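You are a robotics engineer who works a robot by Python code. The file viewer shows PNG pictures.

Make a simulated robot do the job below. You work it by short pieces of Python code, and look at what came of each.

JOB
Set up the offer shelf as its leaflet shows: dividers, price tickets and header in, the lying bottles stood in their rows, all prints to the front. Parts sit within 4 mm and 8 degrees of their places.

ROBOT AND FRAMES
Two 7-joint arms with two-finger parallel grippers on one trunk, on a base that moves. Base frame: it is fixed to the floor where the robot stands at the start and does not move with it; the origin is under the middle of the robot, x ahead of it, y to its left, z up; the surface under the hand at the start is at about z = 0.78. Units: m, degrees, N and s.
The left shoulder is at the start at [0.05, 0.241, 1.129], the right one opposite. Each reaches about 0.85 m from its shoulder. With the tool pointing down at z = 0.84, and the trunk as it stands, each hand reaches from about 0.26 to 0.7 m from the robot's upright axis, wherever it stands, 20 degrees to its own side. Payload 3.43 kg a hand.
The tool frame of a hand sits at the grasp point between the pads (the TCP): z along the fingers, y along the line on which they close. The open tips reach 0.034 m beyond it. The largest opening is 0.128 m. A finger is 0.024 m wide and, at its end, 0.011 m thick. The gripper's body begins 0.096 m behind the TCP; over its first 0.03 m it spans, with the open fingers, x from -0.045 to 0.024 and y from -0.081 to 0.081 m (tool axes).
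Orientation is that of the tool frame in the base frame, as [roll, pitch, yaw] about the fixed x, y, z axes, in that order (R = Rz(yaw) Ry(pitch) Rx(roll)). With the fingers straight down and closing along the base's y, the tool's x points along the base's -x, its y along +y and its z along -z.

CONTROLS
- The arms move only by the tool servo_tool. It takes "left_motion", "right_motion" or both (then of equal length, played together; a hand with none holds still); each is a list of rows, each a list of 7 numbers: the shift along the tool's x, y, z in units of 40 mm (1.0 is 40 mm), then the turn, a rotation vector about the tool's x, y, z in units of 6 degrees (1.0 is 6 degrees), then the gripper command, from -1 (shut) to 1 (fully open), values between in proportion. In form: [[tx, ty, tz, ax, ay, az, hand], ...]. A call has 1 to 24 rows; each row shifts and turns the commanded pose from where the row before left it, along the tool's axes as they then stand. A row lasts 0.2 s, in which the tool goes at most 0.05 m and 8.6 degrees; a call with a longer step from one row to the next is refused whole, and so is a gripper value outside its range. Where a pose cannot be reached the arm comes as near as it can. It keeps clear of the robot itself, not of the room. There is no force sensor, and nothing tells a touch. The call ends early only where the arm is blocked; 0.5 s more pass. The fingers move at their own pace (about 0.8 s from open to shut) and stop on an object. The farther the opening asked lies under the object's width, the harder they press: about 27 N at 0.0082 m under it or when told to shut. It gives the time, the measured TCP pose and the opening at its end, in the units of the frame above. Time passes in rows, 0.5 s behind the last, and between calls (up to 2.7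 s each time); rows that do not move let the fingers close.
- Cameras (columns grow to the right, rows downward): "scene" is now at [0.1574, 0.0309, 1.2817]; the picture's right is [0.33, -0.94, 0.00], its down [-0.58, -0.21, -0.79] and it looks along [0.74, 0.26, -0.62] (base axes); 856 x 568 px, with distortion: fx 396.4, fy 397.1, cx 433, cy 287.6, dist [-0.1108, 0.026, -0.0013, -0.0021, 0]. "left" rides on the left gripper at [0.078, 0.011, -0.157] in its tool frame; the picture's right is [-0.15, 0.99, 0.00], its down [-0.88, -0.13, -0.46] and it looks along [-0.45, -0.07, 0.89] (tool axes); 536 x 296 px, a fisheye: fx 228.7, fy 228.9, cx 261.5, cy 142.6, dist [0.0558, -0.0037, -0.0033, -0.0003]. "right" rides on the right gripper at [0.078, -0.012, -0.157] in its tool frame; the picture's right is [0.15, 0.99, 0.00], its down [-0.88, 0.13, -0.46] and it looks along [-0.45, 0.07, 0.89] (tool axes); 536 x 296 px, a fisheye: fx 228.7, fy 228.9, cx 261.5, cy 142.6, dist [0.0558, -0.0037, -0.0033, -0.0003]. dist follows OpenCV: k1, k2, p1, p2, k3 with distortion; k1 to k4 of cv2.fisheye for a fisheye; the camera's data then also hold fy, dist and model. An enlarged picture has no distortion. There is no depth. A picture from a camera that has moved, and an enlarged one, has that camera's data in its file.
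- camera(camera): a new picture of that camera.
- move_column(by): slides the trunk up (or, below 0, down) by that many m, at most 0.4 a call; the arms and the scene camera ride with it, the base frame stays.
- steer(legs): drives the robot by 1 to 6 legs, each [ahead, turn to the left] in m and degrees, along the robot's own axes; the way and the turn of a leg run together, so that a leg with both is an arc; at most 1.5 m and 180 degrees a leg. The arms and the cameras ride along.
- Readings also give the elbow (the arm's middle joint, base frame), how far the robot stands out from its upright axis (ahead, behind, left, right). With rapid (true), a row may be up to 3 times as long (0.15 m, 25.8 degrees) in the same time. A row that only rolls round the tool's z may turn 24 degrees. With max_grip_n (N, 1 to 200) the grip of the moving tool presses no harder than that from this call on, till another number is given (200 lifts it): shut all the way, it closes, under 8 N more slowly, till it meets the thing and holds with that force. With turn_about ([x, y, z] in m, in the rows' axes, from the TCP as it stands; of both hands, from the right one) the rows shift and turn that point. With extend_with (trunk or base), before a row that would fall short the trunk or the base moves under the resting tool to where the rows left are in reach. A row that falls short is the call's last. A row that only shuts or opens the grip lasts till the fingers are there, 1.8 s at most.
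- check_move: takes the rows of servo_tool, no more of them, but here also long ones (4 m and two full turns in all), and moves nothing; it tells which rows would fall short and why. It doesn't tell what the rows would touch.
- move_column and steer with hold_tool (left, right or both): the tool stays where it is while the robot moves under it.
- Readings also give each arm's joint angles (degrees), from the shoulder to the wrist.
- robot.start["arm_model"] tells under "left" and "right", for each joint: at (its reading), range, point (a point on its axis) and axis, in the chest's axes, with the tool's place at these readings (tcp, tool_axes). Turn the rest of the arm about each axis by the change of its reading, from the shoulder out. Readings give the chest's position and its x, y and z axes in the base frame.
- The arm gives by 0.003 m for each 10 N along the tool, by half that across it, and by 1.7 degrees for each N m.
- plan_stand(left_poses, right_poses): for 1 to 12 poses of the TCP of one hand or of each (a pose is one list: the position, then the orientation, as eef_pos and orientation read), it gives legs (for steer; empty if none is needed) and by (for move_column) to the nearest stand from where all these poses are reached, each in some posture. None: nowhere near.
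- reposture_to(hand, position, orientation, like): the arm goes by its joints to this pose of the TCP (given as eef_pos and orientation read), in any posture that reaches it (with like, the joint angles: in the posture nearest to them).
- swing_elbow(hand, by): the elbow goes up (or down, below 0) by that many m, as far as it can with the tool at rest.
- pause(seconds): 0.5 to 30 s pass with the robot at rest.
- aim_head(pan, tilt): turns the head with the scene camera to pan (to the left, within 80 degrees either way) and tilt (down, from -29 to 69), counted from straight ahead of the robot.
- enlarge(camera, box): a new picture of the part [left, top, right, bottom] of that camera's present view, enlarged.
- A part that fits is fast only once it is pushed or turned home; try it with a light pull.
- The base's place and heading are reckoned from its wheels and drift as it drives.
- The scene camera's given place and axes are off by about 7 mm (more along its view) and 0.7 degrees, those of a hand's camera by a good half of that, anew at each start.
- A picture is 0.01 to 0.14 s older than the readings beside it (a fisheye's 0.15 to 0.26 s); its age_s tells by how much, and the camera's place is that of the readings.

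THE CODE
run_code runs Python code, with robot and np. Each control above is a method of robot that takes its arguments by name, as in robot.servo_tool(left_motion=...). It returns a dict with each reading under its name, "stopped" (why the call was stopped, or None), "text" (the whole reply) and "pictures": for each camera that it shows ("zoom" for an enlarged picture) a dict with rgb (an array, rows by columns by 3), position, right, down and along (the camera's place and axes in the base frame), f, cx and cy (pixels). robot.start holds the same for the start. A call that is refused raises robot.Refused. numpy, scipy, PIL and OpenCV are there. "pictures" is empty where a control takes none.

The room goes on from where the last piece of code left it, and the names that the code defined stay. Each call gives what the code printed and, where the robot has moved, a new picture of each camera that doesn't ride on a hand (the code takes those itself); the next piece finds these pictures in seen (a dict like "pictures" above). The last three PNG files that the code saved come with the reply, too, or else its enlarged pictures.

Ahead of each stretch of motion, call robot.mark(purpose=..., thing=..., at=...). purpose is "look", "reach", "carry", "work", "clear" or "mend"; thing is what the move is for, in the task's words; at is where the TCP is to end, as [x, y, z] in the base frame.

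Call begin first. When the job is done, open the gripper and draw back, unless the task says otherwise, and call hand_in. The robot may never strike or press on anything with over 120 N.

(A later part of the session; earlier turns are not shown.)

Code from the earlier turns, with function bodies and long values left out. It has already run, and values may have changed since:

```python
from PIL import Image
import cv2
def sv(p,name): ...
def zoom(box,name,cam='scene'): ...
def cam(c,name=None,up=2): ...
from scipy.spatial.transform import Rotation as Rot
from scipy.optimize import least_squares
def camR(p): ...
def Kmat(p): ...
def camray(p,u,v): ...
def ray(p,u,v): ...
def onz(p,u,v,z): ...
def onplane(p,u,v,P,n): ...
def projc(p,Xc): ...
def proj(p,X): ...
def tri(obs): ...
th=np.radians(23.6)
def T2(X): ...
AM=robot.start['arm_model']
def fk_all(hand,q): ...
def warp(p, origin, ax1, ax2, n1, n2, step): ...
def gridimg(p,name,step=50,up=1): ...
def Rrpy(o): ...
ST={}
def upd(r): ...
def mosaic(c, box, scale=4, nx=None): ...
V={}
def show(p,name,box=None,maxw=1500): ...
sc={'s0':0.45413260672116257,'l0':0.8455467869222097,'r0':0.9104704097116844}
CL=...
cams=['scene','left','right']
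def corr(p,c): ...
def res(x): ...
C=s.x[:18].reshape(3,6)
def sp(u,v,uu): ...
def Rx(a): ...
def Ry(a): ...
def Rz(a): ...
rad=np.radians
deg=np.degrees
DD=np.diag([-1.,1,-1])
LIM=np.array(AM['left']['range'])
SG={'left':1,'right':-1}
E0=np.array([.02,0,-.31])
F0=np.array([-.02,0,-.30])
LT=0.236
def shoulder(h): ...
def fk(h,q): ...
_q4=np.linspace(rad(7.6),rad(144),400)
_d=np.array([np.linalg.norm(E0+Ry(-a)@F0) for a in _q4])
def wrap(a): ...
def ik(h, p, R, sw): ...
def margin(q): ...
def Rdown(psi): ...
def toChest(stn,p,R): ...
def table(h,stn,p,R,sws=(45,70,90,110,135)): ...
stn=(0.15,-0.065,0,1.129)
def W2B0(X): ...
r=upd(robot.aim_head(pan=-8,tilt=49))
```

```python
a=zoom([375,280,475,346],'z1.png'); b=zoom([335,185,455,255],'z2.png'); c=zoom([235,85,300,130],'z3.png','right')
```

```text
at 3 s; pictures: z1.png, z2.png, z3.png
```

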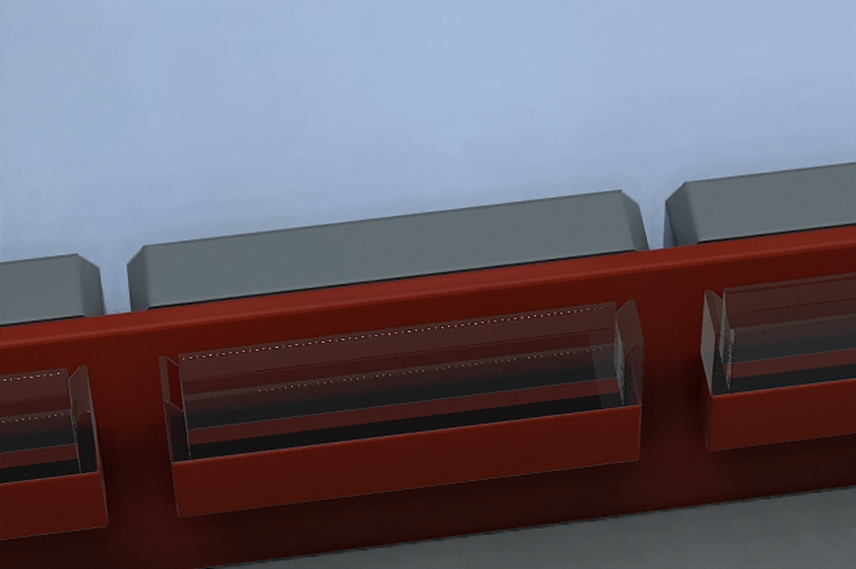

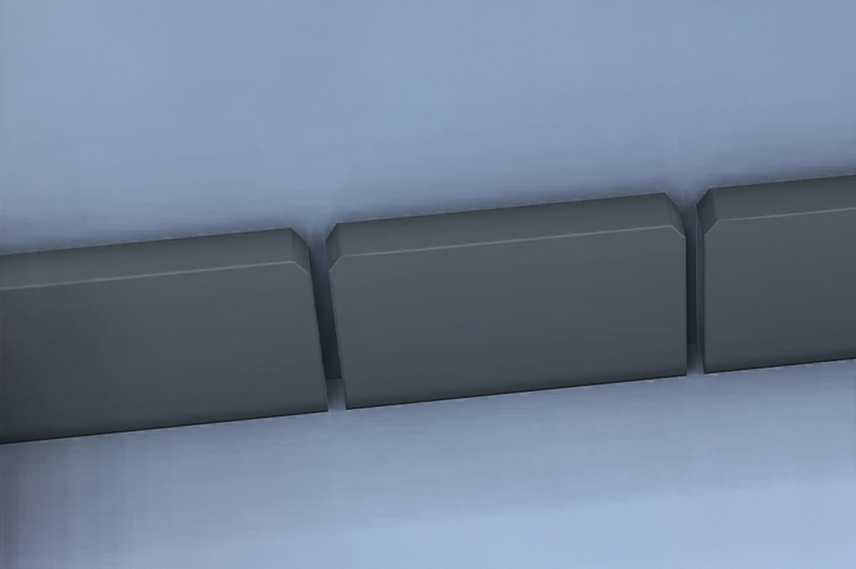

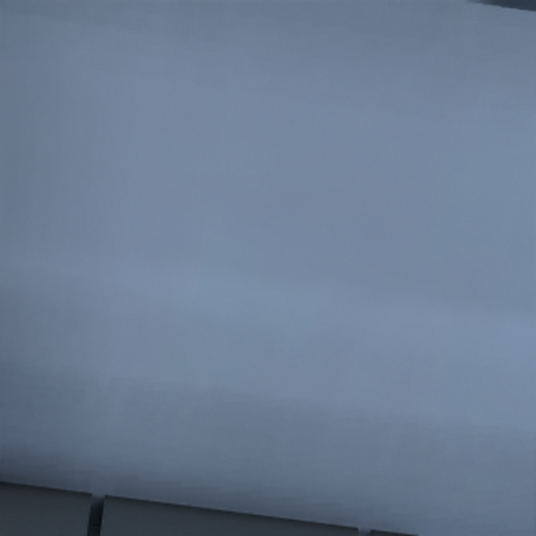

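```python
add=dict(s1=dict(tBL=(458,840),tBR=(975,775),tTL=(435,778),tTR=(1000,711),sLF=(426,739),sLB=(438,521),sRF=(1011,672),sRB=(906,478),fBL=(457,595),fBR=(895,551),bwTL=(360,235),bwTR=(971,197),hL=(422,180),hR=(916,153),D0L=(369,1056),D0R=(794,994),D1L=(376,971),D1R=(775,916),D2L=(383,896),D2R=(758,847),neemL=(803,882),neemR=(920,868),orL=(962,862),orR=(1074,848),ocL=(832,987),ocR=(958,972),leL=(1003,964),leR=(1125,948),leafBR=(347,847),leafTR=(232,332),rackFL=(391,1149),rackFR=(1137,1033),hdrTR=(1209,361)),
r1=dict(D0R=(679,119),D0L=(1062,188),D1R=(657,218),D1L=(1025,281),D2R=(635,307),D2L=(992,366),orR=(305,234),orL=(432,253),neemR=(471,260),neemL=(590,280),ocR=(489,126),ocL=(613,147),leL=(441,117),tTR=(313,416),tTL=(889,503),sLF=(909,523),sRF=(304,430),sRB=(292,750),leafBR=(943,505),leafTR=(1086,934),fBR=(313,699)),
l1=dict(D0L=(459,276),D0R=(176,320),D1L=(475,340),D1R=(202,380),D2L=(491,400),D2R=(226,436),tBL=(509,474),sLB=(540,729),leafBR=(585,467),leafBL=(1092,399),rackFL=(488,239),orR=(19,446),tTR=(79,557)),
s0=dict(sRF=(1052,387),sRB=(989,270),fBR=(982,320),bwTR=(1022,87),hR=(985,60),hdrTR=(1209,207)),r0=dict(bwTL=(1295,1033)))
for k,d in add.items():
    for n,uv in d.items(): CL.setdefault(n,{})[k]=uv
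names=list(CL)
def toW(p,c,stp,e=None):
    R=camR(p); pos=np.array(p['position'])+R@c[:3]; R2=R@Rot.from_rotvec(c[3:]).as_matrix()
    if e is not None: pos=pos+e[:3]; R2=R2@Rot.from_rotvec(e[3:]).as_matrix()
    G=Rz(stp[2]); q={k:p[k] for k in p if k in('rgb','f','fy','cx','cy','dist','model','cam')}
    q['position']=G@pos+[stp[0],stp[1],0]; q['right'],q['down'],q['along']=(G@R2).T; return q
stp0=np.array([0,0,-th])
P={k:toW(V[k],C[cams.index(V[k]['cam'])],stp0) for k in sc}
px=lambda k,uv:(np.array(uv)+.5)/sc[k]-.5
X0=np.array([tri([(P[k],*px(k,uv)) for k,uv in CL[n].items()])[0] for n in names])
def res(x):
    C=x[:18].reshape(3,6); s1=x[18:21]; X=x[21:].reshape(-1,3); r=[]
    P={k:toW(V[k],C[cams.index(V[k]['cam'])],stp0+(s1 if V[k]['stn'] else 0)) for k in sc}
    for k in sc:
        idx=[i for i,n in enumerate(names) if k in CL[n]]
        r+=list(((proj(P[k],X[idx])-np.array([px(k,CL[names[i]][k]) for i in idx]))/2).ravel())
    r+=list(C[0,:3]/.005)+list(C[0,3:]/.008)+list(C[1:,:3].ravel()/.003)+list(C[1:,3:].ravel()/.005)+list(s1/.01)
    return np.array(r)
s=least_squares(res,np.r_[C.ravel(),0,0,0,X0.ravel()],loss='soft_l1')
C=s.x[:18].reshape(3,6); print(C,s.x[18:21], np.sqrt(np.mean(s.fun**2)))
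XX=dict(zip(names,s.x[21:].reshape(-1,3))); s1_=s.x[18:21].copy()
for n in names: print(n,XX[n],end=' | ')
```

```text
[[-0.0018  0.0008  0.007   0.0018  0.005   0.0023]
 [-0.0024  0.0022  0.004   0.0004  0.0005 -0.009 ]
 [ 0.0005  0.0012 -0.002  -0.0077 -0.0036 -0.0014]] [-0.0012  0.0038 -0.0183] 0.9444057189478823
tBL [0.6101 0.0547 0.7756] | tBR [ 0.6033 -0.2909  0.7829] | tTL [0.6102 0.0542 0.8435] | tTR [ 0.606  -0.2903  0.8462] | sLF [0.6131 0.0528 0.8747] | sLB [0.811  0.0522 0.8749] | fBL [0.7966 0.0486 0.8195] | hL [0.8153 0.0158 1.0904] | D0L [0.4487 0.0763 0.8565] | D0R [ 0.4468 -0.1192  0.8577] | D1L [0.4891 0.0761 0.8561] | D1R [ 0.4872 -0.1195  0.8573] | D2L [0.5294 0.0759 0.8559] | D2R [ 0.5273 -0.1195  0.8573] | neemL [ 0.5182 -0.1448  0.8286] | neemR [ 0.5167 -0.211   0.8295] | orL [ 0.5165 -0.2348  0.8301] | orR [ 0.5162 -0.3019  0.8286] | ocL [ 0.4574 -0.1446  0.8287] | ocR [ 0.4564 -0.2106  0.8287] | leL [ 0.4565 -0.2349  0.8295] | leR [ 0.4549 -0.3009  0.8303] | leafBR [0.6132 0.1224 0.7792] | leafBL [0.617  0.5467 0.7784] | leafTR [0.764  0.1218 1.0406] | rackFL [0.4296 0.0836 0.7806] | rackFR [ 0.4253 -0.3123  0.7836] | sRF [ 0.6089 -0.2882  0.8799] | sRB [ 0.8076 -0.291   0.877 ] | fBR [ 0.7968 -0.2899  0.8181] | bwTL [0.8157 0.0547 1.0652] | bwTR [ 0.8087 -0.2907  1.0688] | hR [ 0.8089 -0.2525  1.093 ] | hdrTR [ 0.9276 -0.6022  0.8808] |
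at 3 s; pictures: none, as the robot has not moved
```

```python
from scipy.ndimage import map_coordinates, gaussian_filter1d
U0=0.607; VC=-0.118
# frame change: tray aligned
ang=np.arctan2(*( (XX['tBL']+XX['tTL']+XX['sLB']+XX['bwTL']-XX['tBR']-XX['tTR']-XX['sRB']-XX['bwTR'])[:2]))
Gt=Rz(ang); mid=(XX['tBL']+XX['tTL']+XX['tBR']+XX['tTR'])/4; tt=np.array([U0,VC,0])-Gt@[mid[0],mid[1],0]
print(deg(ang)); XW={n:Gt@XX[n]+tt for n in XX}
def comp(stp): t=Gt@[stp[0],stp[1],0]+tt; return np.array([t[0],t[1],stp[2]+ang])
STN={0:comp(stp0),1:comp(stp0+s1_)}
M=dict(zt=.78,hw=.173,tw=.004,zf=.845,zs=.876,ub=.810,zb=1.067,zfl=.819,zfl2=.819,ubb=.797,zbb=.864,ufb=.624,zfb=.845,pitch=.0855,sw=.0022,hh=.134,uh=.808,zh=1.092,dl=.098,dt=.0015,tl=.033,tt=.0015,zd=.857,zk=.829)
for n in ('D0','D1','D2','neem','or','oc','le'):
    a,b=XW[n+'L'],XW[n+'R']; M[n+'u'],M[n+'v']=((a+b)/2)[:2]; M[n+'y']=-np.arctan2(a[0]-b[0],a[1]-b[1])
def tray_segs(m):
    S={}; L=VC+m['hw']; R=VC-m['hw']; tw=m['tw']; ub=m['ub']
    S['fbot']=((U0,L,m['zt']),(U0,R,m['zt']))
    S['ftopin']=((U0+tw,L-.01,m['zf']),(U0+tw,R+.01,m['zf']))
    for nm,s in (('L',1),('R',-1)):
        o=VC+s*m['hw']; i=o-s*tw
        S['fv'+nm]=((U0,o,m['zt']),(U0,o,m['zf']))
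        S['sto'+nm]=((U0+tw,o,m['zs']),(ub,o,m['zs']))
        S['sti'+nm]=((U0+tw,i,m['zs']),(ub,i,m['zs']))
        S['fl'+nm]=((m['ufb'],i,m['zfl2']),(m['ubb'],i,m['zfl']))
        S['bwv'+nm]=((ub,o,m['zs']+.01),(ub,o,m['zb']))
        S['hv'+nm]=((m['uh'],VC+s*m['hh'],m['zb']+.002),(m['uh'],VC+s*m['hh'],m['zh']))
        S['bwt'+nm]=((ub+m.get('tb',.005),o,m['zb']),(ub+m.get('tb',.005),VC+s*(m['hh']+.008),m['zb']))
    S['hbot']=((m['uh'],VC+m['hh'],m['zb']),(m['uh'],VC-m['hh'],m['zb']))
    for k in range(4):
        c=VC+(1.5-k)*m['pitch']; h=m['pitch']/2-.007
        S['bbf%d'%k]=((m['ubb'],c+h,m['zfl']),(m['ubb'],c-h,m['zfl']))
        S['bbt%d'%k]=((ub,c+h,m['zbb']),(ub,c-h,m['zbb']))
        S['fbt%d'%k]=((m['ufb'],c+h,m['zfb']),(m['ufb'],c-h,m['zfb']))
    for k in range(3):
        c=VC+(1-k)*m['pitch']
        for nm,s in (('L',1),('R',-1)):
            S['bs%d'%k+nm]=((m['ubb'],c+s*m['sw'],m['zfl']+.002),(m['ubb'],c+s*m['sw'],m['zbb']-.005))
    return S
def rack_segs(m,which=('D0','D1','D2','neem','or','oc','le')):
    S={}
    for n in which:
        D=n[0]=='D'; hl=m['dl' if D else 'tl']; ht=m['dt' if D else 'tt']; z=m['zd' if D else 'zk']
        G=Rz(m[n+'y']); c=np.array([m[n+'u'],m[n+'v'],z]); f=lambda a,b,dz=0:c+G@[a,b,dz]
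        S[n+'_f']=(f(-ht,hl),f(-ht,-hl)); S[n+'_b']=(f(ht,hl),f(ht,-hl))
        dz=-.045 if D else -.02
        for nm,s in (('L',1),('R',-1)):
            S[n+'_f'+nm]=(f(-ht,s*hl),f(-ht,s*hl,dz)); S[n+'_b'+nm]=(f(ht,s*hl),f(ht,s*hl,dz))
    return S
def overlay(p,S,name,box=None,maxw=1500,pts=None):
    im=Image.fromarray(p['rgb']); 
    if box is None: box=(0,0,im.width,im.height)
    box=[int(b) for b in box]; im=im.crop(box); s=min(maxw/im.width,1000/im.height)
    im=np.array(im.resize((int(im.width*s),int(im.height*s)),Image.LANCZOS))
    f=lambda uv:tuple((((np.array(uv)-box[:2]+.5)*s-.5)*16).round().clip(-1e6,1e6).astype(int).tolist())
    for n,(a,b) in S.items():
        uv=proj(p,[a,b]); cv2.line(im,f(uv[0]),f(uv[1]),(0,255,0),1,cv2.LINE_AA,4)
    if pts is not None:
        for q in pts: cv2.circle(im,f(q),24,(255,255,0),-1,cv2.LINE_AA,4)
    if name: Image.fromarray(im).save(name)
    return im
for k in V: V[k]['e']=np.zeros(6)
def PW(k):
    p=V[k] if isinstance(k,str) else k
    return toW(p,C[cams.index(p['cam'])],STN[p['stn']],p.get('e'))
overlay(PW('s1'),{**tray_segs(M),**rack_segs(M)},'z1.png',(600,250,2150,2100))
```

```text
0.8918821371870282
at 3 s; pictures: z1.png
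```

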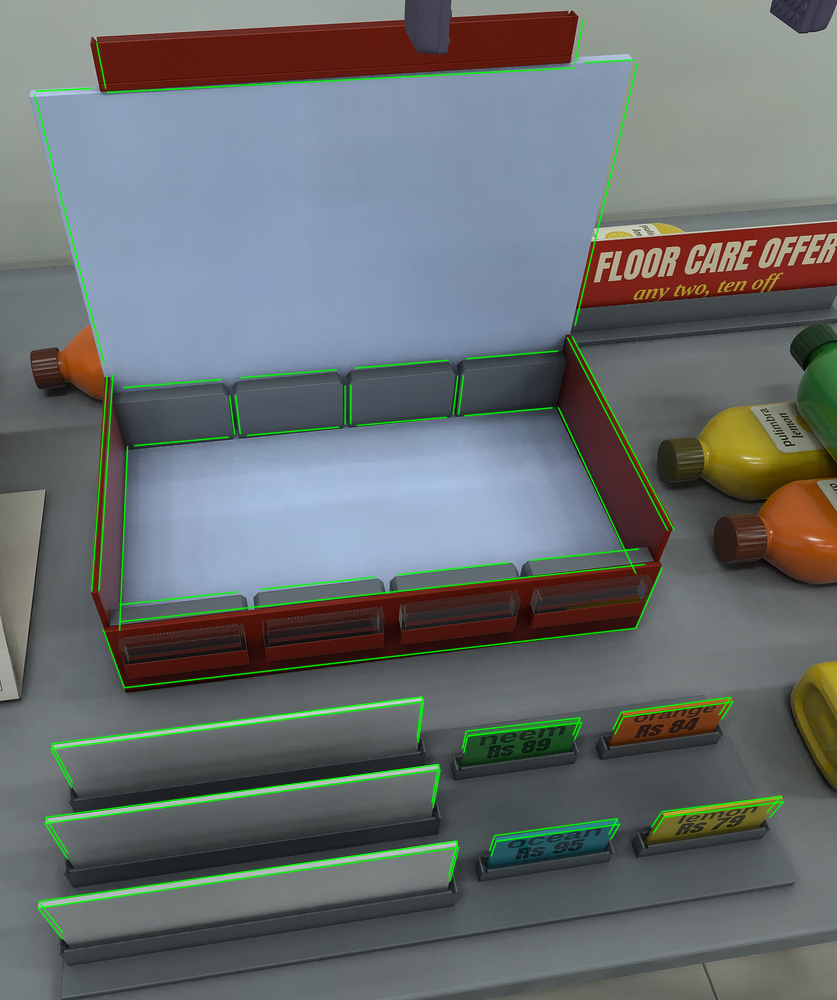

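```python
def corner_model(m):
    L=VC+m['hw']; R=VC-m['hw']; tw=m['tw']; ub=m['ub']
    Q=dict(tBL=(U0,L,m['zt']),tBR=(U0,R,m['zt']),tTL=(U0,L,m['zf']),tTR=(U0,R,m['zf']),sLF=(U0+tw,L-tw/2,m['zs']),sRF=(U0+tw,R+tw/2,m['zs']),sLB=(ub,L-tw/2,m['zs']),sRB=(ub,R+tw/2,m['zs']),
      fBL=(m['ubb'],L-tw,m['zfl']),fBR=(m['ubb'],R+tw,m['zfl']),bwTL=(ub,L,m['zb']),bwTR=(ub,R,m['zb']),hL=(m['uh'],VC+m['hh'],m['zh']),hR=(m['uh'],VC-m['hh'],m['zh']))
    for n in ('D0','D1','D2','neem','or','oc','le'):
        D=n[0]=='D'; hl=m['dl' if D else 'tl']; c=np.array([m[n+'u'],m[n+'v'],m['zd' if D else 'zk']]); G=Rz(m[n+'y'])
        Q[n+'L']=c+G@[0,hl,0]; Q[n+'R']=c-G@[0,hl,0]
    return Q
def boxes(m,rack=('D0','D1','D2','neem','or','oc','le')):
    L=VC+m['hw']; R=VC-m['hw']; tw=m['tw']; ub=m['ub']
    B=[((U0,R,.77),(U0+tw,L,m['zf'])),((U0+tw,L-tw,.77),(ub,L,m['zs'])),((U0+tw,R,.77),(ub,R+tw,m['zs'])),((ub,R,.77),(ub+m.get('tb',.005),L,m['zb'])),
       ((U0,R,.77),(ub,L,min(m['zfl'],m['zfl2']))),((m['uh'],VC-m['hh'],m['zb']),(m['uh']+.01,VC+m['hh'],m['zh']))]
    for k in range(4):
        c=VC+(1.5-k)*m['pitch']; h=m['pitch']/2-m['sw']
        B+=[((m['ubb'],c-h,.8),(ub,c+h,m['zbb'])),((U0+tw,c-h,.8),(m['ufb'],c+h,m['zfb'])),((U0-.012,c-.037,.808),(U0,c+.037,.838))]
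    out=[(np.eye(3),(np.array(a)+b)/2,(np.array(b)-a)/2) for a,b in B]
    for n in rack:
        D=n[0]=='D'; z=m['zd' if D else 'zk']
        out.append((Rz(m[n+'y']),np.array([m[n+'u'],m[n+'v'],(z+.78)/2]),np.array([m['dt' if D else 'tt'],m['dl' if D else 'tl'],(z-.78)/2])))
    return out
def occluded(o,X,BX,shr=.0003):
    occ=np.zeros(len(X),bool)
    for G,c,h in BX:
        oo=(o-c)@G; d=(X-o)@G; d=np.where(np.abs(d)<1e-9,1e-9,d); hh=np.maximum(h-shr,1e-4)
        t1=(-hh-oo)/d; t2=(hh-oo)/d; tn=np.minimum(t1,t2).max(1); tf=np.maximum(t1,t2).min(1)
        occ|=(tn<tf)&(tn<1)&(tf>0)
    return occ
def toolW(st,h,stp):
    G=Rz(stp[2]); return G@np.array(st[h+'_eef_pos'])+[stp[0],stp[1],0], G@Rrpy(st[h+'_orientation'])
def gripboxes(p,stp,own=None):
    B=[]
    for h in SG:
        t,R=toolW(p['st'],h,stp); o=p['st'][h+'_opening']/2
        for s in (1,-1): B.append((R,t+R@[0,s*(o+.008),-.03],np.array([.017,.012,.070])))
        if p['cam']==h: B.append((R,t+R@[-.012,0,-.11],np.array([.037,.11,.016])))
        else: B+= [(R,t+R@[-.008,0,-.14],np.array([.042,.108,.047])),(R,t+R@[0,0,-.24],np.array([.055,.055,.07])),(R,t+R@[.07,0,-.17],np.array([.04,.035,.035]))]
    return B
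def find_edges(p,S,BX,rng=4,step=.006,thr=2.0,half=3):
    im=p['rgb']; H,W=im.shape[:2]; out={}; o=np.array(p['position'])
    for n,(a,b) in S.items():
        a=np.array(a,float); b=np.array(b,float); Ln=np.linalg.norm(b-a); N=int(np.clip(Ln/step,3,24))
        ts=(np.arange(N)+1)/(N+1); X=a+ts[:,None]*(b-a)
        if ((X-o)@p['along']).min()<.03: continue
        ok=~occluded(o,X,BX); uv=proj(p,X); d=proj(p,X+(b-a)/Ln*1e-3)-uv; dl=np.linalg.norm(d,axis=1)
        if dl.mean()*Ln*1e3<14: continue
        d/=dl[:,None]; nr=np.stack([-d[:,1],d[:,0]],1); ss=np.arange(-rng-4,rng+4.01,.5); al=np.arange(-half,half+1)
        ok&=(uv[:,0]>rng+10)&(uv[:,0]<W-rng-10)&(uv[:,1]>rng+10)&(uv[:,1]<H-rng-10)
        pts=[]
        for i in np.nonzero(ok)[0]:
            g=(uv[i]+ss[:,None,None]*nr[i]+al[None,:,None]*d[i]).astype(np.float32)
            pr=cv2.remap(im,g[...,0],g[...,1],cv2.INTER_LINEAR).astype(float)
            if pr.sum(2).min()<3: continue
            pr=pr.mean(1); gr=np.linalg.norm(gaussian_filter1d(pr,2,axis=0,order=1),axis=1)*2
            c=[j for j in range(1,len(ss)-1) if gr[j]>gr[j-1] and gr[j]>=gr[j+1] and abs(ss[j])<=rng and gr[j]>thr]
            if not c: continue
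            j=max(c,key=lambda j:gr[j]**.5*np.exp(-(ss[j]/rng)**2))
            dd=.5*(gr[j-1]-gr[j+1])/(gr[j-1]-2*gr[j]+gr[j+1]); pts.append(uv[i]+nr[i]*(ss[j]+.5*dd))
        if len(pts)>=2: out[n]=np.array(pts)
    return out
def edge_res(p,S,E):
    ns=list(E)
    if not ns: return np.zeros(0)
    uv=proj(p,np.array([S[n] for n in ns],float).reshape(-1,3)).reshape(-1,2,2); r=[]
    for n,(a,b) in zip(ns,uv):
        d=b-a; d=d/np.linalg.norm(d); r.append(((E[n]-a)@[-d[1],d[0]])*min(1,(6/len(E[n]))**.5))
    return np.concatenate(r)
def fit(views,mk,resf,freeC=True,stns=(),loss='cauchy'):
    global C
    x0=np.r_[[M[k] for k in mk],C.ravel() if freeC else [],np.ravel([STN[s] for s in stns]),np.ravel([V[k]['e'] for k in views])]
    def un(x):
        m=dict(M); m.update(zip(mk,x[:len(mk)])); i=len(mk); c=C
        if freeC: c=x[i:i+18].reshape(3,6); i+=18
        st=dict(STN)
        for s in stns: st[s]=x[i:i+3]; i+=3
        return m,c,st,x[i:].reshape(-1,6)
    def f(x):
        m,c,st,e=un(x); P={k:toW(V[k],c[cams.index(V[k]['cam'])],st[V[k]['stn']],e[i]) for i,k in enumerate(views)}
        r=resf(m,P,c,st); r=np.sign(r)*np.sqrt(np.log1p(r*r))
        return np.r_[r,c[0,:3]/.005,c[0,3:]/.008,c[1:,:3].ravel()/.003,c[1:,3:].ravel()/.005,e[:,:3].ravel()/.0003,e[:,3:].ravel()/.0007,(x[:len(mk)]-x0[:len(mk)])/.02]
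    s=least_squares(f,x0,x_scale=.001,max_nfev=25)
    m,c,st,e=un(s.x); M.update(m); C=c.copy(); STN.update(st)
    for i,k in enumerate(views): V[k]['e']=e[i].copy()
    return s
def rclick(m,P,c,st):
    Q=corner_model(m); r=[]
    for k in P:
        ns=[n for n in Q if k in CL[n]]; r.append(((proj(P[k],[Q[n] for n in ns])-np.array([px(k,CL[n][k]) for n in ns]))/3).ravel())
    return np.concatenate(r)
rk=[n+s for n in ('D0','D1','D2','neem','or','oc','le') for s in 'uvy']
s=fit(list(sc),['zt','hw','zf','zs','ub','zb','zfl','ubb','hh','uh','zh','dl','tl','zd','zk']+rk,rclick,stns=(0,1)); print(C,STN,s.cost)
M['zfl2']=M['zfl']; M['tb']=.005
allS=lambda m:{**tray_segs(m),**rack_segs(m)}
ED={}
def redge(m,P,c,st):
    S=allS(m); return np.concatenate([edge_res(P[k],S,ED[k])/.8 for k in P])
for rng in (7,4,3,3):
    for k in sc: ED[k]=find_edges(PW(k),allS(M),boxes(M)+gripboxes(V[k],STN[V[k]['stn']]),rng)
    s=fit(list(sc),list(M),redge,stns=(0,1))
    print(rng,{k:round(float(np.median(np.abs(edge_res(PW(k),allS(M),ED[k])))),2) for k in sc})
print(C,STN); print({k:round(float(v),4) for k,v in M.items()}); print({k:V[k]['e'].round(4) for k in sc})
```

```text
[[-0.0007  0.0022  0.0056  0.0037  0.0016  0.0071]
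 [-0.002   0.0011  0.0026 -0.0006  0.0013 -0.0057]
 [-0.0003  0.0011 -0.0026 -0.0062 -0.0006  0.0006]] {0: array([-0.0016, -0.007 , -0.4023]), 1: array([-0.0022, -0.0028, -0.4204])} 32.109151204382776
7 {'s0': 0.09, 'l0': 0.07, 'r0': 0.09, 's1': 0.1, 'r1': 0.12, 'l1': 0.14}
4 {'s0': 0.09, 'l0': 0.08, 'r0': 0.09, 's1': 0.1, 'r1': 0.12, 'l1': 0.14}
3 {'s0': 0.09, 'l0': 0.07, 'r0': 0.08, 's1': 0.1, 'r1': 0.13, 'l1': 0.15}
3 {'s0': 0.09, 'l0': 0.07, 'r0': 0.09, 's1': 0.1, 'r1': 0.13, 'l1': 0.15}
[[-0.0012  0.0003  0.0061  0.0007  0.0026  0.0071]
 [-0.0033  0.0012  0.0043 -0.0004  0.005  -0.0066]
 [-0.0008  0.0014 -0.0028 -0.0081 -0.0013  0.0004]] {0: array([-0.0026, -0.0051, -0.405 ]), 1: array([-0.0035, -0.002 , -0.421 ])}
{'zt': 0.7745, 'hw': 0.1742, 'tw': 0.0038, 'zf': 0.843, 'zs': 0.8751, 'ub': 0.8113, 'zb': 1.0672, 'zfl': 0.8145, 'zfl2': 0.8137, 'ubb': 0.7988, 'zbb': 0.8599, 'ufb': 0.6228, 'zfb': 0.8433, 'pitch': 0.0859, 'sw': 0.0021, 'hh': 0.1356, 'uh': 0.8109, 'zh': 1.0923, 'dl': 0.0983, 'dt': 0.0014, 'tl': 0.0332, 'tt': 0.001, 'zd': 0.8562, 'zk': 0.827, 'D0u': 0.4459, 'D0v': -0.0218, 'D0y': 0.0002, 'D1u': 0.4863, 'D1v': -0.0218, 'D1y': 0.0001, 'D2u': 0.5267, 'D2v': -0.0219, 'D2y': 0.0002, 'neemu': 0.5166, 'neemv': -0.1785, 'neemy': 0.0002, 'oru': 0.5166, 'orv': -0.2695, 'ory': 0.001, 'ocu': 0.456, 'ocv': -0.1786, 'ocy': 0.0011, 'leu': 0.456, 'lev': -0.2696, 'ley': 0.001, 'tb': 0.008}
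{'s0': array([0.0001, 0.    , 0.0002, 0.0001, 0.0002, 0.0002]), 'l0': array([ 0.0002,  0.0002, -0.0002,  0.0004,  0.001 ,  0.0003]), 'r0': array([-0.0003, -0.0002, -0.0001,  0.0003,  0.0004, -0.0007]), 's1': array([-0.0001, -0.    , -0.0002, -0.0001, -0.0002, -0.0002]), 'r1': array([ 0.0002,  0.0003,  0.0001, -0.0005, -0.0004,  0.0007]), 'l1': array([-0.0001, -0.0003,  0.0002, -0.0004, -0.0009, -0.0005])}
at 3 s; pictures: none, as the robot has not moved
```

```python
def finger_segs(st,h,stp,which=(1,-1)):
    t,R=toolW(st,h,stp); o=st[h+'_opening']/2; S={}
    for s in which:
        f=lambda x,y,z:t+R@[x,s*(o+y),z]
        for x in(.012,-.012):
            S['i%d%g'%(s,x)]=(f(x,0,.034),f(x,0,-.03)); S['e%d%g'%(s,x)]=(f(x,0,.034),f(x,.011,.034))
        S['t%d'%s]=(f(.012,0,.034),f(-.012,0,.034)); S['to%d'%s]=(f(.012,.011,.034),f(-.012,.011,.034))
    return S
def cropat(p,X,r):
    c=proj(p,X)[0]; return (c[0]-r,c[1]-r,c[0]+r,c[1]+r)
def tile(ims,name,nc=3):
    h=max(i.shape[0] for i in ims); w=max(i.shape[1] for i in ims); nr=(len(ims)+nc-1)//nc
    out=np.zeros((h*nr,w*nc,3),np.uint8)
    for j,i in enumerate(ims): out[j//nc*h:j//nc*h+i.shape[0],j%nc*w:j%nc*w+i.shape[1]]=i
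    Image.fromarray(out).save(name)
def bright(p,g=.6):
    q=dict(p); q['rgb']=(255*(p['rgb']/255.)**g).astype(np.uint8); return q
ims=[]
for k,h,s in (('r1','right',1),('r1','right',-1),('s1','right',1),('s1','right',-1),('l1','left',1),('l1','left',-1),('s0','left',1),('s0','left',-1)):
    p=PW(k); stp=STN[V[k]['stn']]; t,R=toolW(V[k]['st'],h,stp)
    ims.append(overlay(bright(p),finger_segs(V[k]['st'],h,stp),None,cropat(p,t+R@[0,s*.068,.026],130 if k[0]!='s' else 160),380))
tile(ims,'z1.png',4)
```

```text
at 3 s; pictures: z1.png
```

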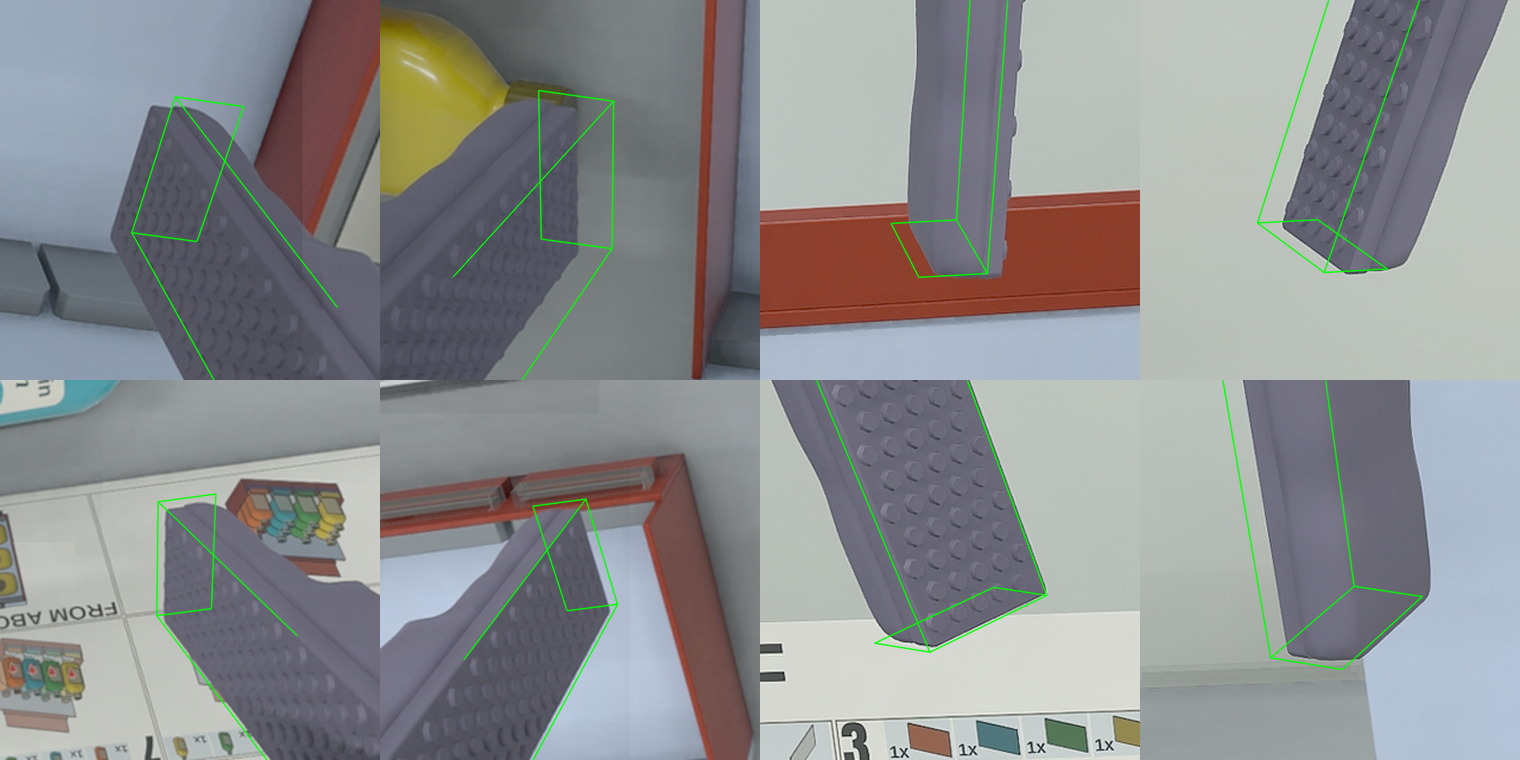

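```python
FO=[]
for k,h,s,pts in (('r1','right',1,{1:(151,106),-1:(111,237)}),('r1','right',-1,{1:(195,108),-1:(198,253)}),('s1','right',1,{1:(241,277)}),('s1','right',-1,{1:(208,273),-1:(143,227)}),
   ('l1','left',1,{1:(166,129),-1:(164,233)}),('l1','left',-1,{1:(198,123),-1:(231,231)}),('s0','left',1,{1:(168,266),-1:(286,214)}),('s0','left',-1,{1:(149,276)})):
    p=PW(k); stp=STN[V[k]['stn']]; t,R=toolW(V[k]['st'],h,stp); r_=130 if k[0]!='s' else 160
    box=[int(b) for b in cropat(p,t+R@[0,s*.068,.026],r_)]; s_=380/(box[2]-box[0])
    for sx,uv in pts.items(): FO.append((k,h,s,sx,(np.array(uv)+.5)/s_-.5+box[:2]))
M.update(fx=.0115,ft=.034,fy=0.)
def rfing(m,P,c,st):
    r=[]
    for k,h,s,sx,uv in FO:
        if k not in P: continue
        t,R=toolW(V[k]['st'],h,st[V[k]['stn']])
        X=t+R@[sx*m['fx'],s*(V[k]['st'][h+'_opening']/2+m['fy']),m['ft']]
        d=np.linalg.norm(X-P[k]['position']); r+=list((proj(P[k],X)[0]-uv)/P[k]['f']*d/.0007)
    return np.array(r+[(m['fx']-.0115)/.001,(m['ft']-.034)/.0004,m['fy']/.001])
rall=lambda m,P,c,st:np.r_[redge(m,P,c,st),rfing(m,P,c,st)]
for it in range(2): s=fit(list(sc),list(M),rall,stns=(0,1))
print(C,STN); print({k:round(float(v),4) for k,v in M.items()}); print({k:V[k]['e'].round(4) for k in sc})
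print((rfing(M,{k:PW(k) for k in sc},C,STN)*.7).round(1))
print({k:round(float(np.median(np.abs(edge_res(PW(k),allS(M),ED[k])))),2) for k in sc})
```

```text
[[-0.0029 -0.0001  0.0071  0.0007  0.0014  0.0058]
 [-0.0036  0.      0.0049 -0.0003  0.0058 -0.0082]
 [ 0.0034  0.0002 -0.0022 -0.0083 -0.0006 -0.0012]] {0: array([ 0.0006, -0.0069, -0.4067]), 1: array([-0.0014, -0.004 , -0.423 ])}
{'zt': 0.7791, 'hw': 0.1724, 'tw': 0.0038, 'zf': 0.847, 'zs': 0.8787, 'ub': 0.8093, 'zb': 1.0689, 'zfl': 0.8187, 'zfl2': 0.8179, 'ubb': 0.7969, 'zbb': 0.8636, 'ufb': 0.6226, 'zfb': 0.8472, 'pitch': 0.085, 'sw': 0.0021, 'hh': 0.1342, 'uh': 0.8088, 'zh': 1.0923, 'dl': 0.0974, 'dt': 0.0014, 'tl': 0.0329, 'tt': 0.0009, 'zd': 0.86, 'zk': 0.8311, 'D0u': 0.4475, 'D0v': -0.0228, 'D0y': 0.0002, 'D1u': 0.4875, 'D1v': -0.0228, 'D1y': 0.0001, 'D2u': 0.5275, 'D2v': -0.0228, 'D2y': 0.0002, 'neemu': 0.5175, 'neemv': -0.1779, 'neemy': 0.0001, 'oru': 0.5175, 'orv': -0.268, 'ory': 0.0009, 'ocu': 0.4575, 'ocv': -0.178, 'ocy': 0.0011, 'leu': 0.4575, 'lev': -0.2681, 'ley': 0.001, 'tb': 0.0078, 'fx': 0.0117, 'ft': 0.034, 'fy': 0.0011}
{'s0': array([ 0.0003, -0.0001, -0.    ,  0.0001,  0.0003,  0.0004]), 'l0': array([ 0.0001,  0.0002, -0.0002,  0.0005,  0.001 ,  0.0004]), 'r0': array([-0.0003, -0.0002, -0.0001,  0.0005,  0.0005, -0.0006]), 's1': array([-0.0003,  0.0002,  0.    , -0.0001, -0.0003, -0.0004]), 'r1': array([ 0.0002,  0.0003,  0.0001, -0.0007, -0.0005,  0.0006]), 'l1': array([ 0.    , -0.0002,  0.0002, -0.0005, -0.0009, -0.0006])}
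[ 0.6  0.   0.3  0.2  0.2 -0.2 -0.3 -0.4 -0.7 -0.7 -0.  -0.2 -0.2 -0.7 -0.1 -0.2 -0.1  1.3  0.6  0.6  0.2 -0.7  1.1  0.7  0.4  0.1  0.1  0.3  0.1
  0.   0.7]
{'s0': 0.08, 'l0': 0.07, 'r0': 0.08, 's1': 0.1, 'r1': 0.13, 'l1': 0.15}
at 3 s; pictures: none, as the robot has not moved
```

```python
CUR=1
def B2W(p,R=None):
    s=STN[CUR]; G=Rz(s[2]); q=G@np.array(p,float)+[s[0],s[1],0]; return q if R is None else (q,G@R)
def W2B(p,R=None):
    s=STN[CUR]; G=Rz(s[2]).T; q=G@(np.array(p,float)-[s[0],s[1],0]); return q if R is None else (q,G@R)
def tcp(h): return B2W(ST[h+'_eef_pos'],Rrpy(ST[h+'_orientation']))
def station():
    c=B2W(ST['chest position']); a=np.array(ST['chest axes'])[0]; return np.array([c[0],c[1],deg(np.arctan2(a[1],a[0])+STN[CUR][2]),c[2]])
def mark(purpose,thing,p): robot.mark(purpose=purpose,thing=thing,at=[round(float(x),4) for x in W2B(p)])
GR={'left':1.,'right':1.}
def g_of(o): return float(np.clip(2*o/0.128-1,-1,1))
def rlog(R): return Rot.from_matrix(R).as_rotvec()
def rexp(v): return Rot.from_rotvec(v).as_matrix()
def lerp(a,b,t): return a[0]+(b[0]-a[0])*t, a[1]@rexp(rlog(a[1].T@b[1])*t)
def plan(start,wps,g0,v=.04,w=7.,ease=2.):
    # wps: dicts p,R,[g],[b blend m],[v],[w]; gives poses per row
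    P=[start]+[(np.array(x['p'],float),x['R']) for x in wps]; n=len(wps); dense=[(P[0],v,w,g0)]; g=g0
    Ls=[max(np.linalg.norm(P[i+1][0]-P[i][0]),deg(np.linalg.norm(rlog(P[i][1].T@P[i+1][1])))*.002,1e-6) for i in range(n)]
    fa=0
    for i,x in enumerate(wps):
        vv,ww=x.get('v',v),x.get('w',w); g=x.get('g',g); b=x.get('b',.03) if i<n-1 else 0
        fb=min(b/Ls[i],.5)
        for t in np.linspace(fa,1-fb,12)[1:]: dense.append((lerp(P[i],P[i+1],t),vv,ww,g))
        if b>0:
            fa=min(b/Ls[i+1],.5); A=lerp(P[i],P[i+1],1-fb); Cc=lerp(P[i+1],P[i+2],fa); v2,w2=wps[i+1].get('v',v),wps[i+1].get('w',w)
            for t in np.linspace(0,1,11)[1:]: dense.append((lerp(lerp(A,P[i+1],t),lerp(P[i+1],Cc,t),t),vv+(v2-vv)*t,ww+(w2-ww)*t,g))
        else: fa=0
    s=[0]
    for a,b in zip(dense,dense[1:]):
        s.append(s[-1]+max(np.linalg.norm(b[0][0]-a[0][0])/b[1],deg(np.linalg.norm(rlog(a[0][1].T@b[0][1])))/b[2],1e-9))
    s=np.array(s); S=s[-1]; e=min(ease,S) ; N=max(1,int(np.ceil(S+e-1e-6))); tt=np.linspace(0,N,20*N+1)
    vel=np.minimum(1,np.minimum(tt,N-tt)/max(e,1e-6))+1e-9; ss=np.r_[0,np.cumsum((vel[1:]+vel[:-1])/2)]; ss=ss/ss[-1]*S; out=[]
    for k in range(1,N+1):
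        x=ss[20*k]; j=int(np.clip(np.searchsorted(s,x),1,len(s)-1)); q=lerp(dense[j-1][0],dense[j][0],np.clip((x-s[j-1])/(s[j]-s[j-1]),0,1))
        out.append((q[0],q[1],dense[j][3]))
    return out
def torows(start,poses):
    rows=[]; p,R=start
    for q,Q,g in poses:
        rows.append([*map(float,R.T@(q-p)/.04),*map(float,deg(rlog(R.T@Q))/6),float(g)]); p,R=q,Q
    return rows
def swivel(h,q):
    p,R,E,W=fk(h,q); S=shoulder(h); a=(W-S)/np.linalg.norm(W-S); dn=np.array([0,0,-1.]); dn-=a*(dn@a); dn/=np.linalg.norm(dn)
    return deg(np.arctan2((E-S)@np.cross(a,dn)*SG[h],(E-S)@dn))%360
def report(h):
    p,R=tcp(h); q=np.array(ST[h+'_joint angles'])
    print(h,'t',ST['time_s'],'p',p,'z',R[:,2].round(3),'x',R[:,0].round(3),'open',ST[h+'_opening'],'q',q.round().astype(int).tolist(),'sw %.0f'%swivel(h,q),'chest z',ST['chest position'][2],'stopped',ST['stopped'])
def run(h,poses,**kw):
    n=len(poses); k=int(np.ceil(n/24)); cuts=[round(n*i/k) for i in range(k+1)]
    for a,b in zip(cuts,cuts[1:]):
        r=upd(robot.servo_tool(**{h+'_motion':torows(tcp(h),poses[a:b])},**kw)); GR[h]=poses[b-1][2]
        p,R=tcp(h); ep=p-poses[b-1][0]; er=deg(rlog(R@poses[b-1][1].T))
        if r['stopped'] or np.linalg.norm(ep)>.012: print('!!',r['stopped'],ep,er); print(r['text'][:400]); report(h); raise RuntimeError('stopped')
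    report(h); print('   rows',n,'err mm',(ep*1e3).round(1),'deg',er.round(2)); return r
def go(h,wps,v=.04,w=7.,ease=2.,**kw): return run(h,plan(tcp(h),wps,GR[h],v,w,ease),**kw)
def grip(h,g,**kw):
    r=upd(robot.servo_tool(**{h+'_motion':[[0,0,0,0,0,0,float(g)]]},**kw)); GR[h]=g; report(h); return r
# clearance model
def abox(a,b,G=np.eye(3)): return (G,(np.array(a,float)+b)/2,np.abs(np.array(b,float)-a)/2)
la=np.arctan2(.261,.151)
ENV=dict(table=abox((.398,-.83,.73),(1.15,.585,.779)),wall=abox((1.15,-3,0),(1.3,3,3)),front=abox((.595,-.291,.78),(.623,.055,.847)),sideL=abox((.607,.05,.78),(.81,.055,.879)),sideR=abox((.607,-.291,.78),(.81,-.286,.879)),
 back=abox((.809,-.291,.78),(.817,.055,1.069)),holder=abox((.808,-.253,1.069),(.818,.017,1.093)),leaf=(Ry(-la),np.array([.688,.335,.910]),np.array([.152,.214,.003])),leaffoot=abox((.61,.122,.78),(.80,.548,.79)),
 rackD=abox((.44,-.125,.78),(.535,.08,.86)),rackT=abox((.45,-.305,.78),(.525,-.14,.831)),hdr=abox((.915,-.62,.78),(.945,-.34,.88)))
def hand_sph(o):
    S=[]
    for s in (1,-1):
        for z in np.arange(.0285,-.1,-.012):
            r=.0055 if z>0 else .008 if z>-.03 else .011
            for x in (-.0065,.0065): S.append((x*(1 if z>0 else .7),s*(o/2+r),z,r))
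    for y in np.linspace(-.071,.071,7):
        for x in (-.035,-.01,.014): S.append((x,y,-.106,.01))
    for y in np.linspace(-.085,.085,7):
        for x in (-.025,.012): S.append((x,y,-.145,.022))
    S+=[(.078,0,-.165,.033),(.05,0,-.19,.03),(0,0,-.19,.047),(0,0,-.236,.055)]
    return np.array(S)
def arm_sph(h,q,stn,o):
    p,R,E,W=fk(h,q); S=shoulder(h); hs=hand_sph(o)
    pts=[np.c_[p+hs[:,:3]@R.T,hs[:,3]]]+[np.r_[E+(W-E)*t,.05][None] for t in np.linspace(0,1,9)]+[np.r_[S+(E-S)*t,.06][None] for t in np.linspace(.3,1,5)]
    A=np.vstack(pts); A[:,:3]=A[:,:3]@Rz(rad(stn[2])).T+[stn[0],stn[1],stn[3]]; return A
def clear(A,env):
    out={}
    for n,(G,c,hh) in env.items():
        d=np.abs((A[:,:3]-c)@G)-hh; out[n]=float((np.linalg.norm(np.maximum(d,0),axis=1)+np.minimum(d.max(1),0)-A[:,3]).min())
    return out
def sim(h,poses,stn=None,q0=None,sw=None,skip=(),env=None,verbose=True):
    stn=station() if stn is None else stn; q=np.array(ST[h+'_joint angles']) if q0 is None else q0
    sw=swivel(h,q) if sw is None else sw; env={k:v for k,v in (env or ENV).items() if k not in skip}; worst={}; qs=[]
    for i,(p,R,g) in enumerate(poses):
        c=ik(h,*toChest(stn,p,R),sw)
        if not c: print('unreachable row',i,p); return None
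        c=[q+wrap(x-q) for x in c]; q=min(c,key=lambda x:np.abs(x-q).sum()); qs.append(q)
        for n,d in clear(arm_sph(h,q,stn,(g+1)*.064),env).items():
            if d<worst.get(n,(9,))[0]: worst[n]=(round(d,3),i)
    qs=np.array(qs)
    if verbose: print(' sim',len(poses),'rows; qmin',qs.min(0).round().astype(int).tolist(),'qmax',qs.max(0).round().astype(int).tolist(),{k:v for k,v in worst.items() if v[0]<.04})
    return qs
print(station()); report('right'); report('left')
RP=Rdown(-90)
wp=[dict(p=(.5275,-.0228,.99),R=RP,g=g_of(.024),b=.05),dict(p=(.5275,-.0228,.925),R=RP)]
ps=plan(tcp('right'),wp,1); sim('right',ps); print(robot.check_move(right_motion=torows(tcp('right'),ps))['text'])
```

```text
[ 0.1373 -0.0357 -0.2607  1.129 ]
right t 3.2 p [ 0.6215 -0.1917  1.1825] z [ 0.     0.002 -1.   ] x [-1.     0.006 -0.   ] open 0.1281 q [122, 24, -86, 68, -68, 115, -130] sw 93 chest z 1.129 stopped None
left t 3.2 p [0.5124 0.197  1.1937] z [-0. -0. -1.] x [-1.     0.002  0.   ] open 0.128 q [135, 46, -93, 95, 126, -115, 57] sw 93 chest z 1.129 stopped None
 sim 16 rows; qmin [95, 11, -90, 69, -85, 90, -127] qmax [121, 24, -82, 99, -67, 115, -3] {'rackD': (0.031, 15)}
every row is in reach
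at 3 s; pictures: scene
```

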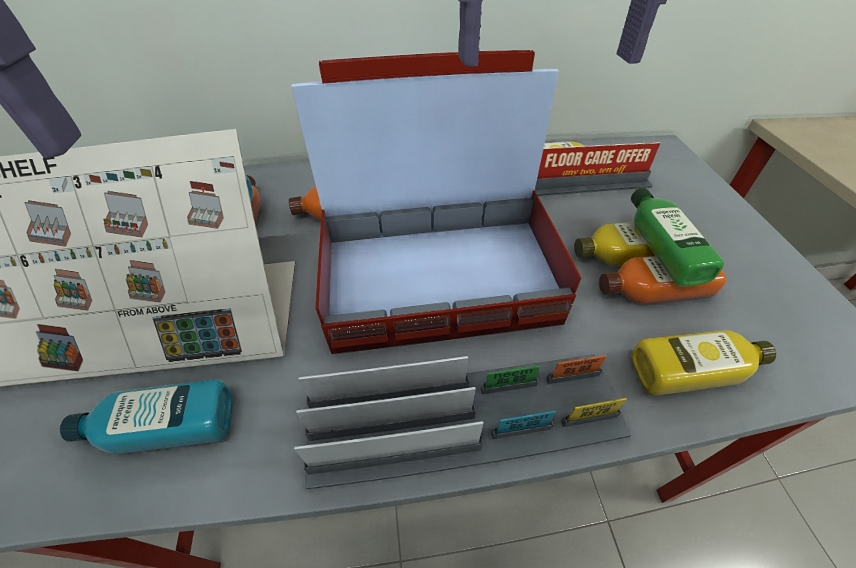

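```python
mark('reach','divider',(.5275,-.0228,.864))
run('right',ps)
def snap(key,c,box,scale=4):
    V[key]=mosaic(c,box,scale); V[key]['stn']=CUR; V[key]['e']=np.zeros(6); return PW(key)
p=snap('r2','right',[120,0,420,215],4)
overlay(bright(p,.8),{**allS(M),**finger_segs(ST,'right',STN[CUR])},'z1.png',None,1300);
```

```text
right t 6.8 p [ 0.528  -0.0239  0.9253] z [-0.002 -0.003 -1.   ] x [-0.001  1.    -0.003] open 0.0239 q [118, 7, -114, 99, -64, 68, -10] sw 123 chest z 1.1292 stopped None
   rows 16 err mm [ 0.5 -1.1  0.3] deg [-0.2   0.1   0.07]
at 7 s; pictures: scene, z1.png
```

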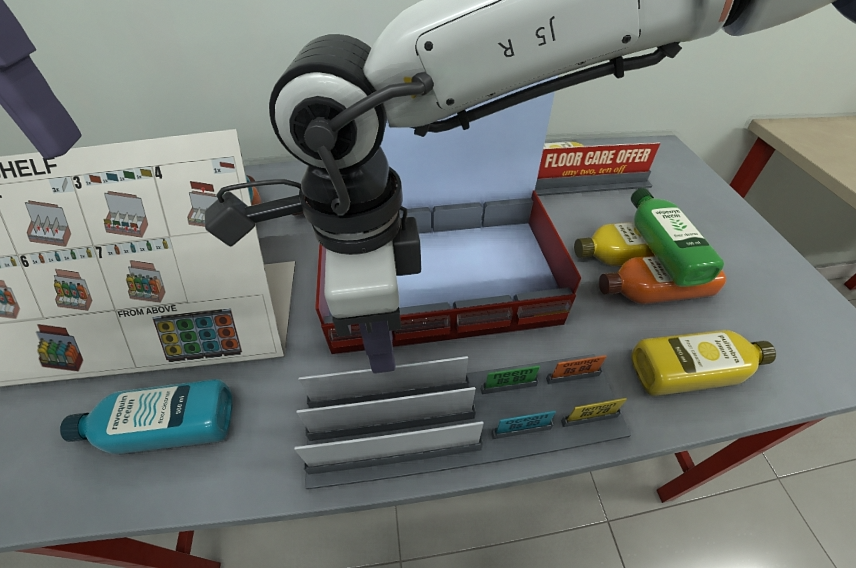

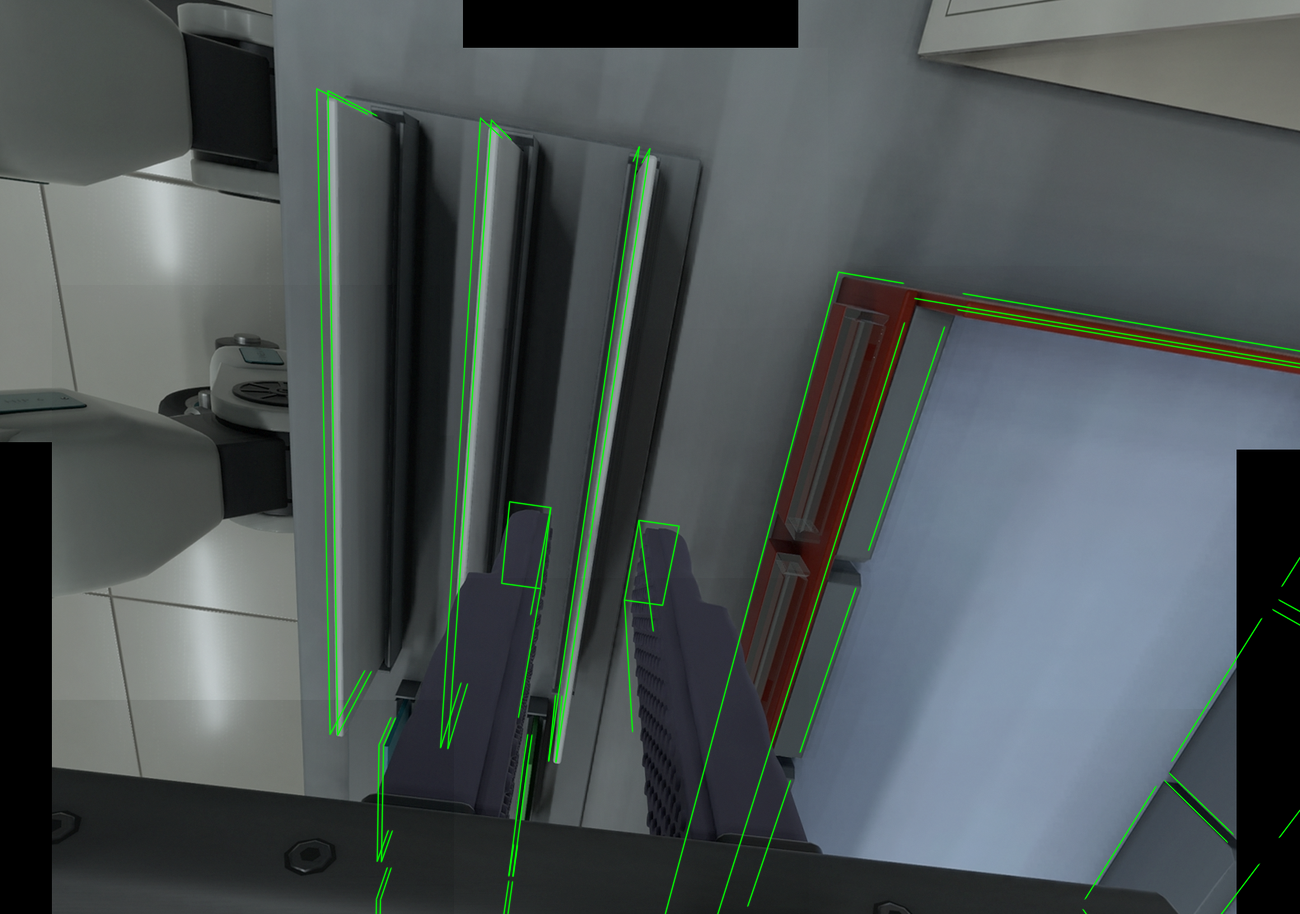

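```python
def moved(p,d):
    q=dict(p); q['position']=np.array(p['position'])+d[:3]; q['right'],q['down'],q['along']=(rexp(d[3:])@camR(p)).T; return q
def sample_model(p,S,BX,step=.008):
    Xs=[];Ds=[]
    for a,b in S.values():
        a=np.array(a,float); b=np.array(b,float); Ln=np.linalg.norm(b-a); N=int(np.clip(Ln/step,3,16)); ts=(np.arange(N)+1)/(N+1)
        Xs.append(a+ts[:,None]*(b-a)); Ds.append(np.tile((b-a)/Ln,(N,1)))
    X=np.vstack(Xs); D=np.vstack(Ds); ok=((X-p['position'])@p['along']>.03)&~occluded(np.array(p['position']),X,BX); X,D=X[ok],D[ok]
    uv=proj(p,X); H,W=p['rgb'].shape[:2]; ok=(uv[:,0]>15)&(uv[:,0]<W-15)&(uv[:,1]>15)&(uv[:,1]<H-15); X,D,uv=X[ok],D[ok],uv[ok]
    d=proj(p,X+D*1e-3)-uv; d/=np.linalg.norm(d,axis=1)[:,None]; return X,np.stack([-d[:,1],d[:,0]],1)
def grads(p,sig):
    im=cv2.GaussianBlur(p['rgb'].astype(np.float32),(0,0),sig); return cv2.Sobel(im,-1,1,0)/8,cv2.Sobel(im,-1,0,1)/8
def score(p,X,nr,g):
    uv=proj(p,X).astype(np.float32)[None]; gx=cv2.remap(g[0],uv[...,0],uv[...,1],1)[0]; gy=cv2.remap(g[1],uv[...,0],uv[...,1],1)[0]
    return np.sqrt(np.minimum(np.linalg.norm(gx*nr[:,:1]+gy*nr[:,1:],axis=1),15)).mean()
def align(p,S,BX,span=.004,n=9,dof=6):
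    X,nr=sample_model(p,S,BX); g=grads(p,1.8); a=np.linspace(-span,span,n)
    d=max((np.array([x,y,z,0,0,0]) for x in a for y in a for z in (-.002,0,.002)),key=lambda d:score(moved(p,d),X,nr,g))
    for rng in (7,4,3):
        E=find_edges(moved(p,d),S,BX,rng)
        d=least_squares(lambda d:np.r_[edge_res(moved(p,d),S,E),d[:3]/.005,d[3:]/.005],d,loss='cauchy',x_scale=.001).x
    q=moved(p,d); E=find_edges(q,S,BX,3); r=edge_res(q,S,E)
    print(' align: shift mm',(d[:3]*1e3).round(1),'deg',deg(d[3:]).round(2),'n',len(r),'med',np.median(np.abs(r)).round(2)); return q,E
q,ED['r2']=align(PW('r2'),allS(M),boxes(M)+gripboxes(V['r2'],STN[1]))
BAV=list(sc)+['r2']
def refit(mk=None,stns=(0,1)):
    for it in range(3): s=fit(BAV,list(M) if mk is None else mk,rall,stns=stns)
    print(C,STN); print({k:(round(float(np.median(np.abs(edge_res(PW(k),allS(M),ED[k])))),2),(V[k]['e']*1e3).round(1).tolist()) for k in BAV})
    print((rfing(M,{k:PW(k) for k in BAV},C,STN)*.7).round(1))
refit(); print({k:round(float(v),4) for k,v in M.items()}); report('right')
```

```text
align: shift mm [-1.6  1.3  0.5] deg [0.02 0.11 0.09] n 245 med 0.18
[[-0.0024  0.0004  0.0063  0.0017  0.002   0.0067]
 [-0.0037  0.0001  0.0042 -0.001   0.0054 -0.0072]
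 [ 0.002  -0.0002 -0.0031 -0.0087 -0.0013 -0.0008]] {0: array([ 0.0001, -0.0065, -0.4057]), 1: array([-0.0018, -0.0037, -0.4215])}
{'s0': (0.08, [0.1, -0.1, 0.0, 0.1, 0.2, 0.2]), 'l0': (0.08, [0.1, 0.1, -0.2, 0.5, 1.0, 0.3]), 'r0': (0.09, [-0.3, -0.1, -0.0, 0.2, 0.7, -0.2]), 's1': (0.11, [-0.1, 0.1, -0.0, -0.1, -0.2, -0.1]), 'r1': (0.12, [0.3, 0.5, 0.2, -0.9, -0.5, 1.2]), 'l1': (0.15, [0.0, -0.2, 0.2, -0.6, -0.9, -0.5]), 'r2': (0.14, [-0.3, 0.1, -0.1, 0.5, -0.2, -1.1])}
[ 2.4  0.1  2.1  0.4  1.3 -0.1  0.9 -0.1 -2.7 -0.3 -1.4  0.  -1.7 -0.5  0.4 -0.6  0.5  1.1  0.4  0.4  0.  -0.6  0.3  0.7 -0.2 -0.   0.1  0.3  0.2
 -0.   1.1]
{'zt': 0.7783, 'hw': 0.1729, 'tw': 0.0038, 'zf': 0.8463, 'zs': 0.8782, 'ub': 0.8098, 'zb': 1.0691, 'zfl': 0.8183, 'zfl2': 0.817, 'ubb': 0.7973, 'zbb': 0.8632, 'ufb': 0.6227, 'zfb': 0.8466, 'pitch': 0.0853, 'sw': 0.0021, 'hh': 0.1346, 'uh': 0.8091, 'zh': 1.0923, 'dl': 0.0976, 'dt': 0.0013, 'tl': 0.033, 'tt': 0.0009, 'zd': 0.8593, 'zk': 0.8303, 'D0u': 0.447, 'D0v': -0.0225, 'D0y': 0.0002, 'D1u': 0.4871, 'D1v': -0.0226, 'D1y': 0.0005, 'D2u': 0.5273, 'D2v': -0.0226, 'D2y': -0.0005, 'neemu': 0.5173, 'neemv': -0.1781, 'neemy': 0.0002, 'oru': 0.5173, 'orv': -0.2685, 'ory': 0.001, 'ocu': 0.4571, 'ocv': -0.1781, 'ocy': 0.0012, 'leu': 0.4571, 'lev': -0.2685, 'ley': 0.001, 'tb': 0.0077, 'fx': 0.0118, 'ft': 0.034, 'fy': 0.0016}
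right t 6.8 p [ 0.5276 -0.0228  0.9253] z [-0.002 -0.003 -1.   ] x [-0.003  1.    -0.003] open 0.0239 q [118, 7, -114, 99, -64, 68, -10] sw 123 chest z 1.1292 stopped None
at 7 s; pictures: none, as the robot has not moved
```

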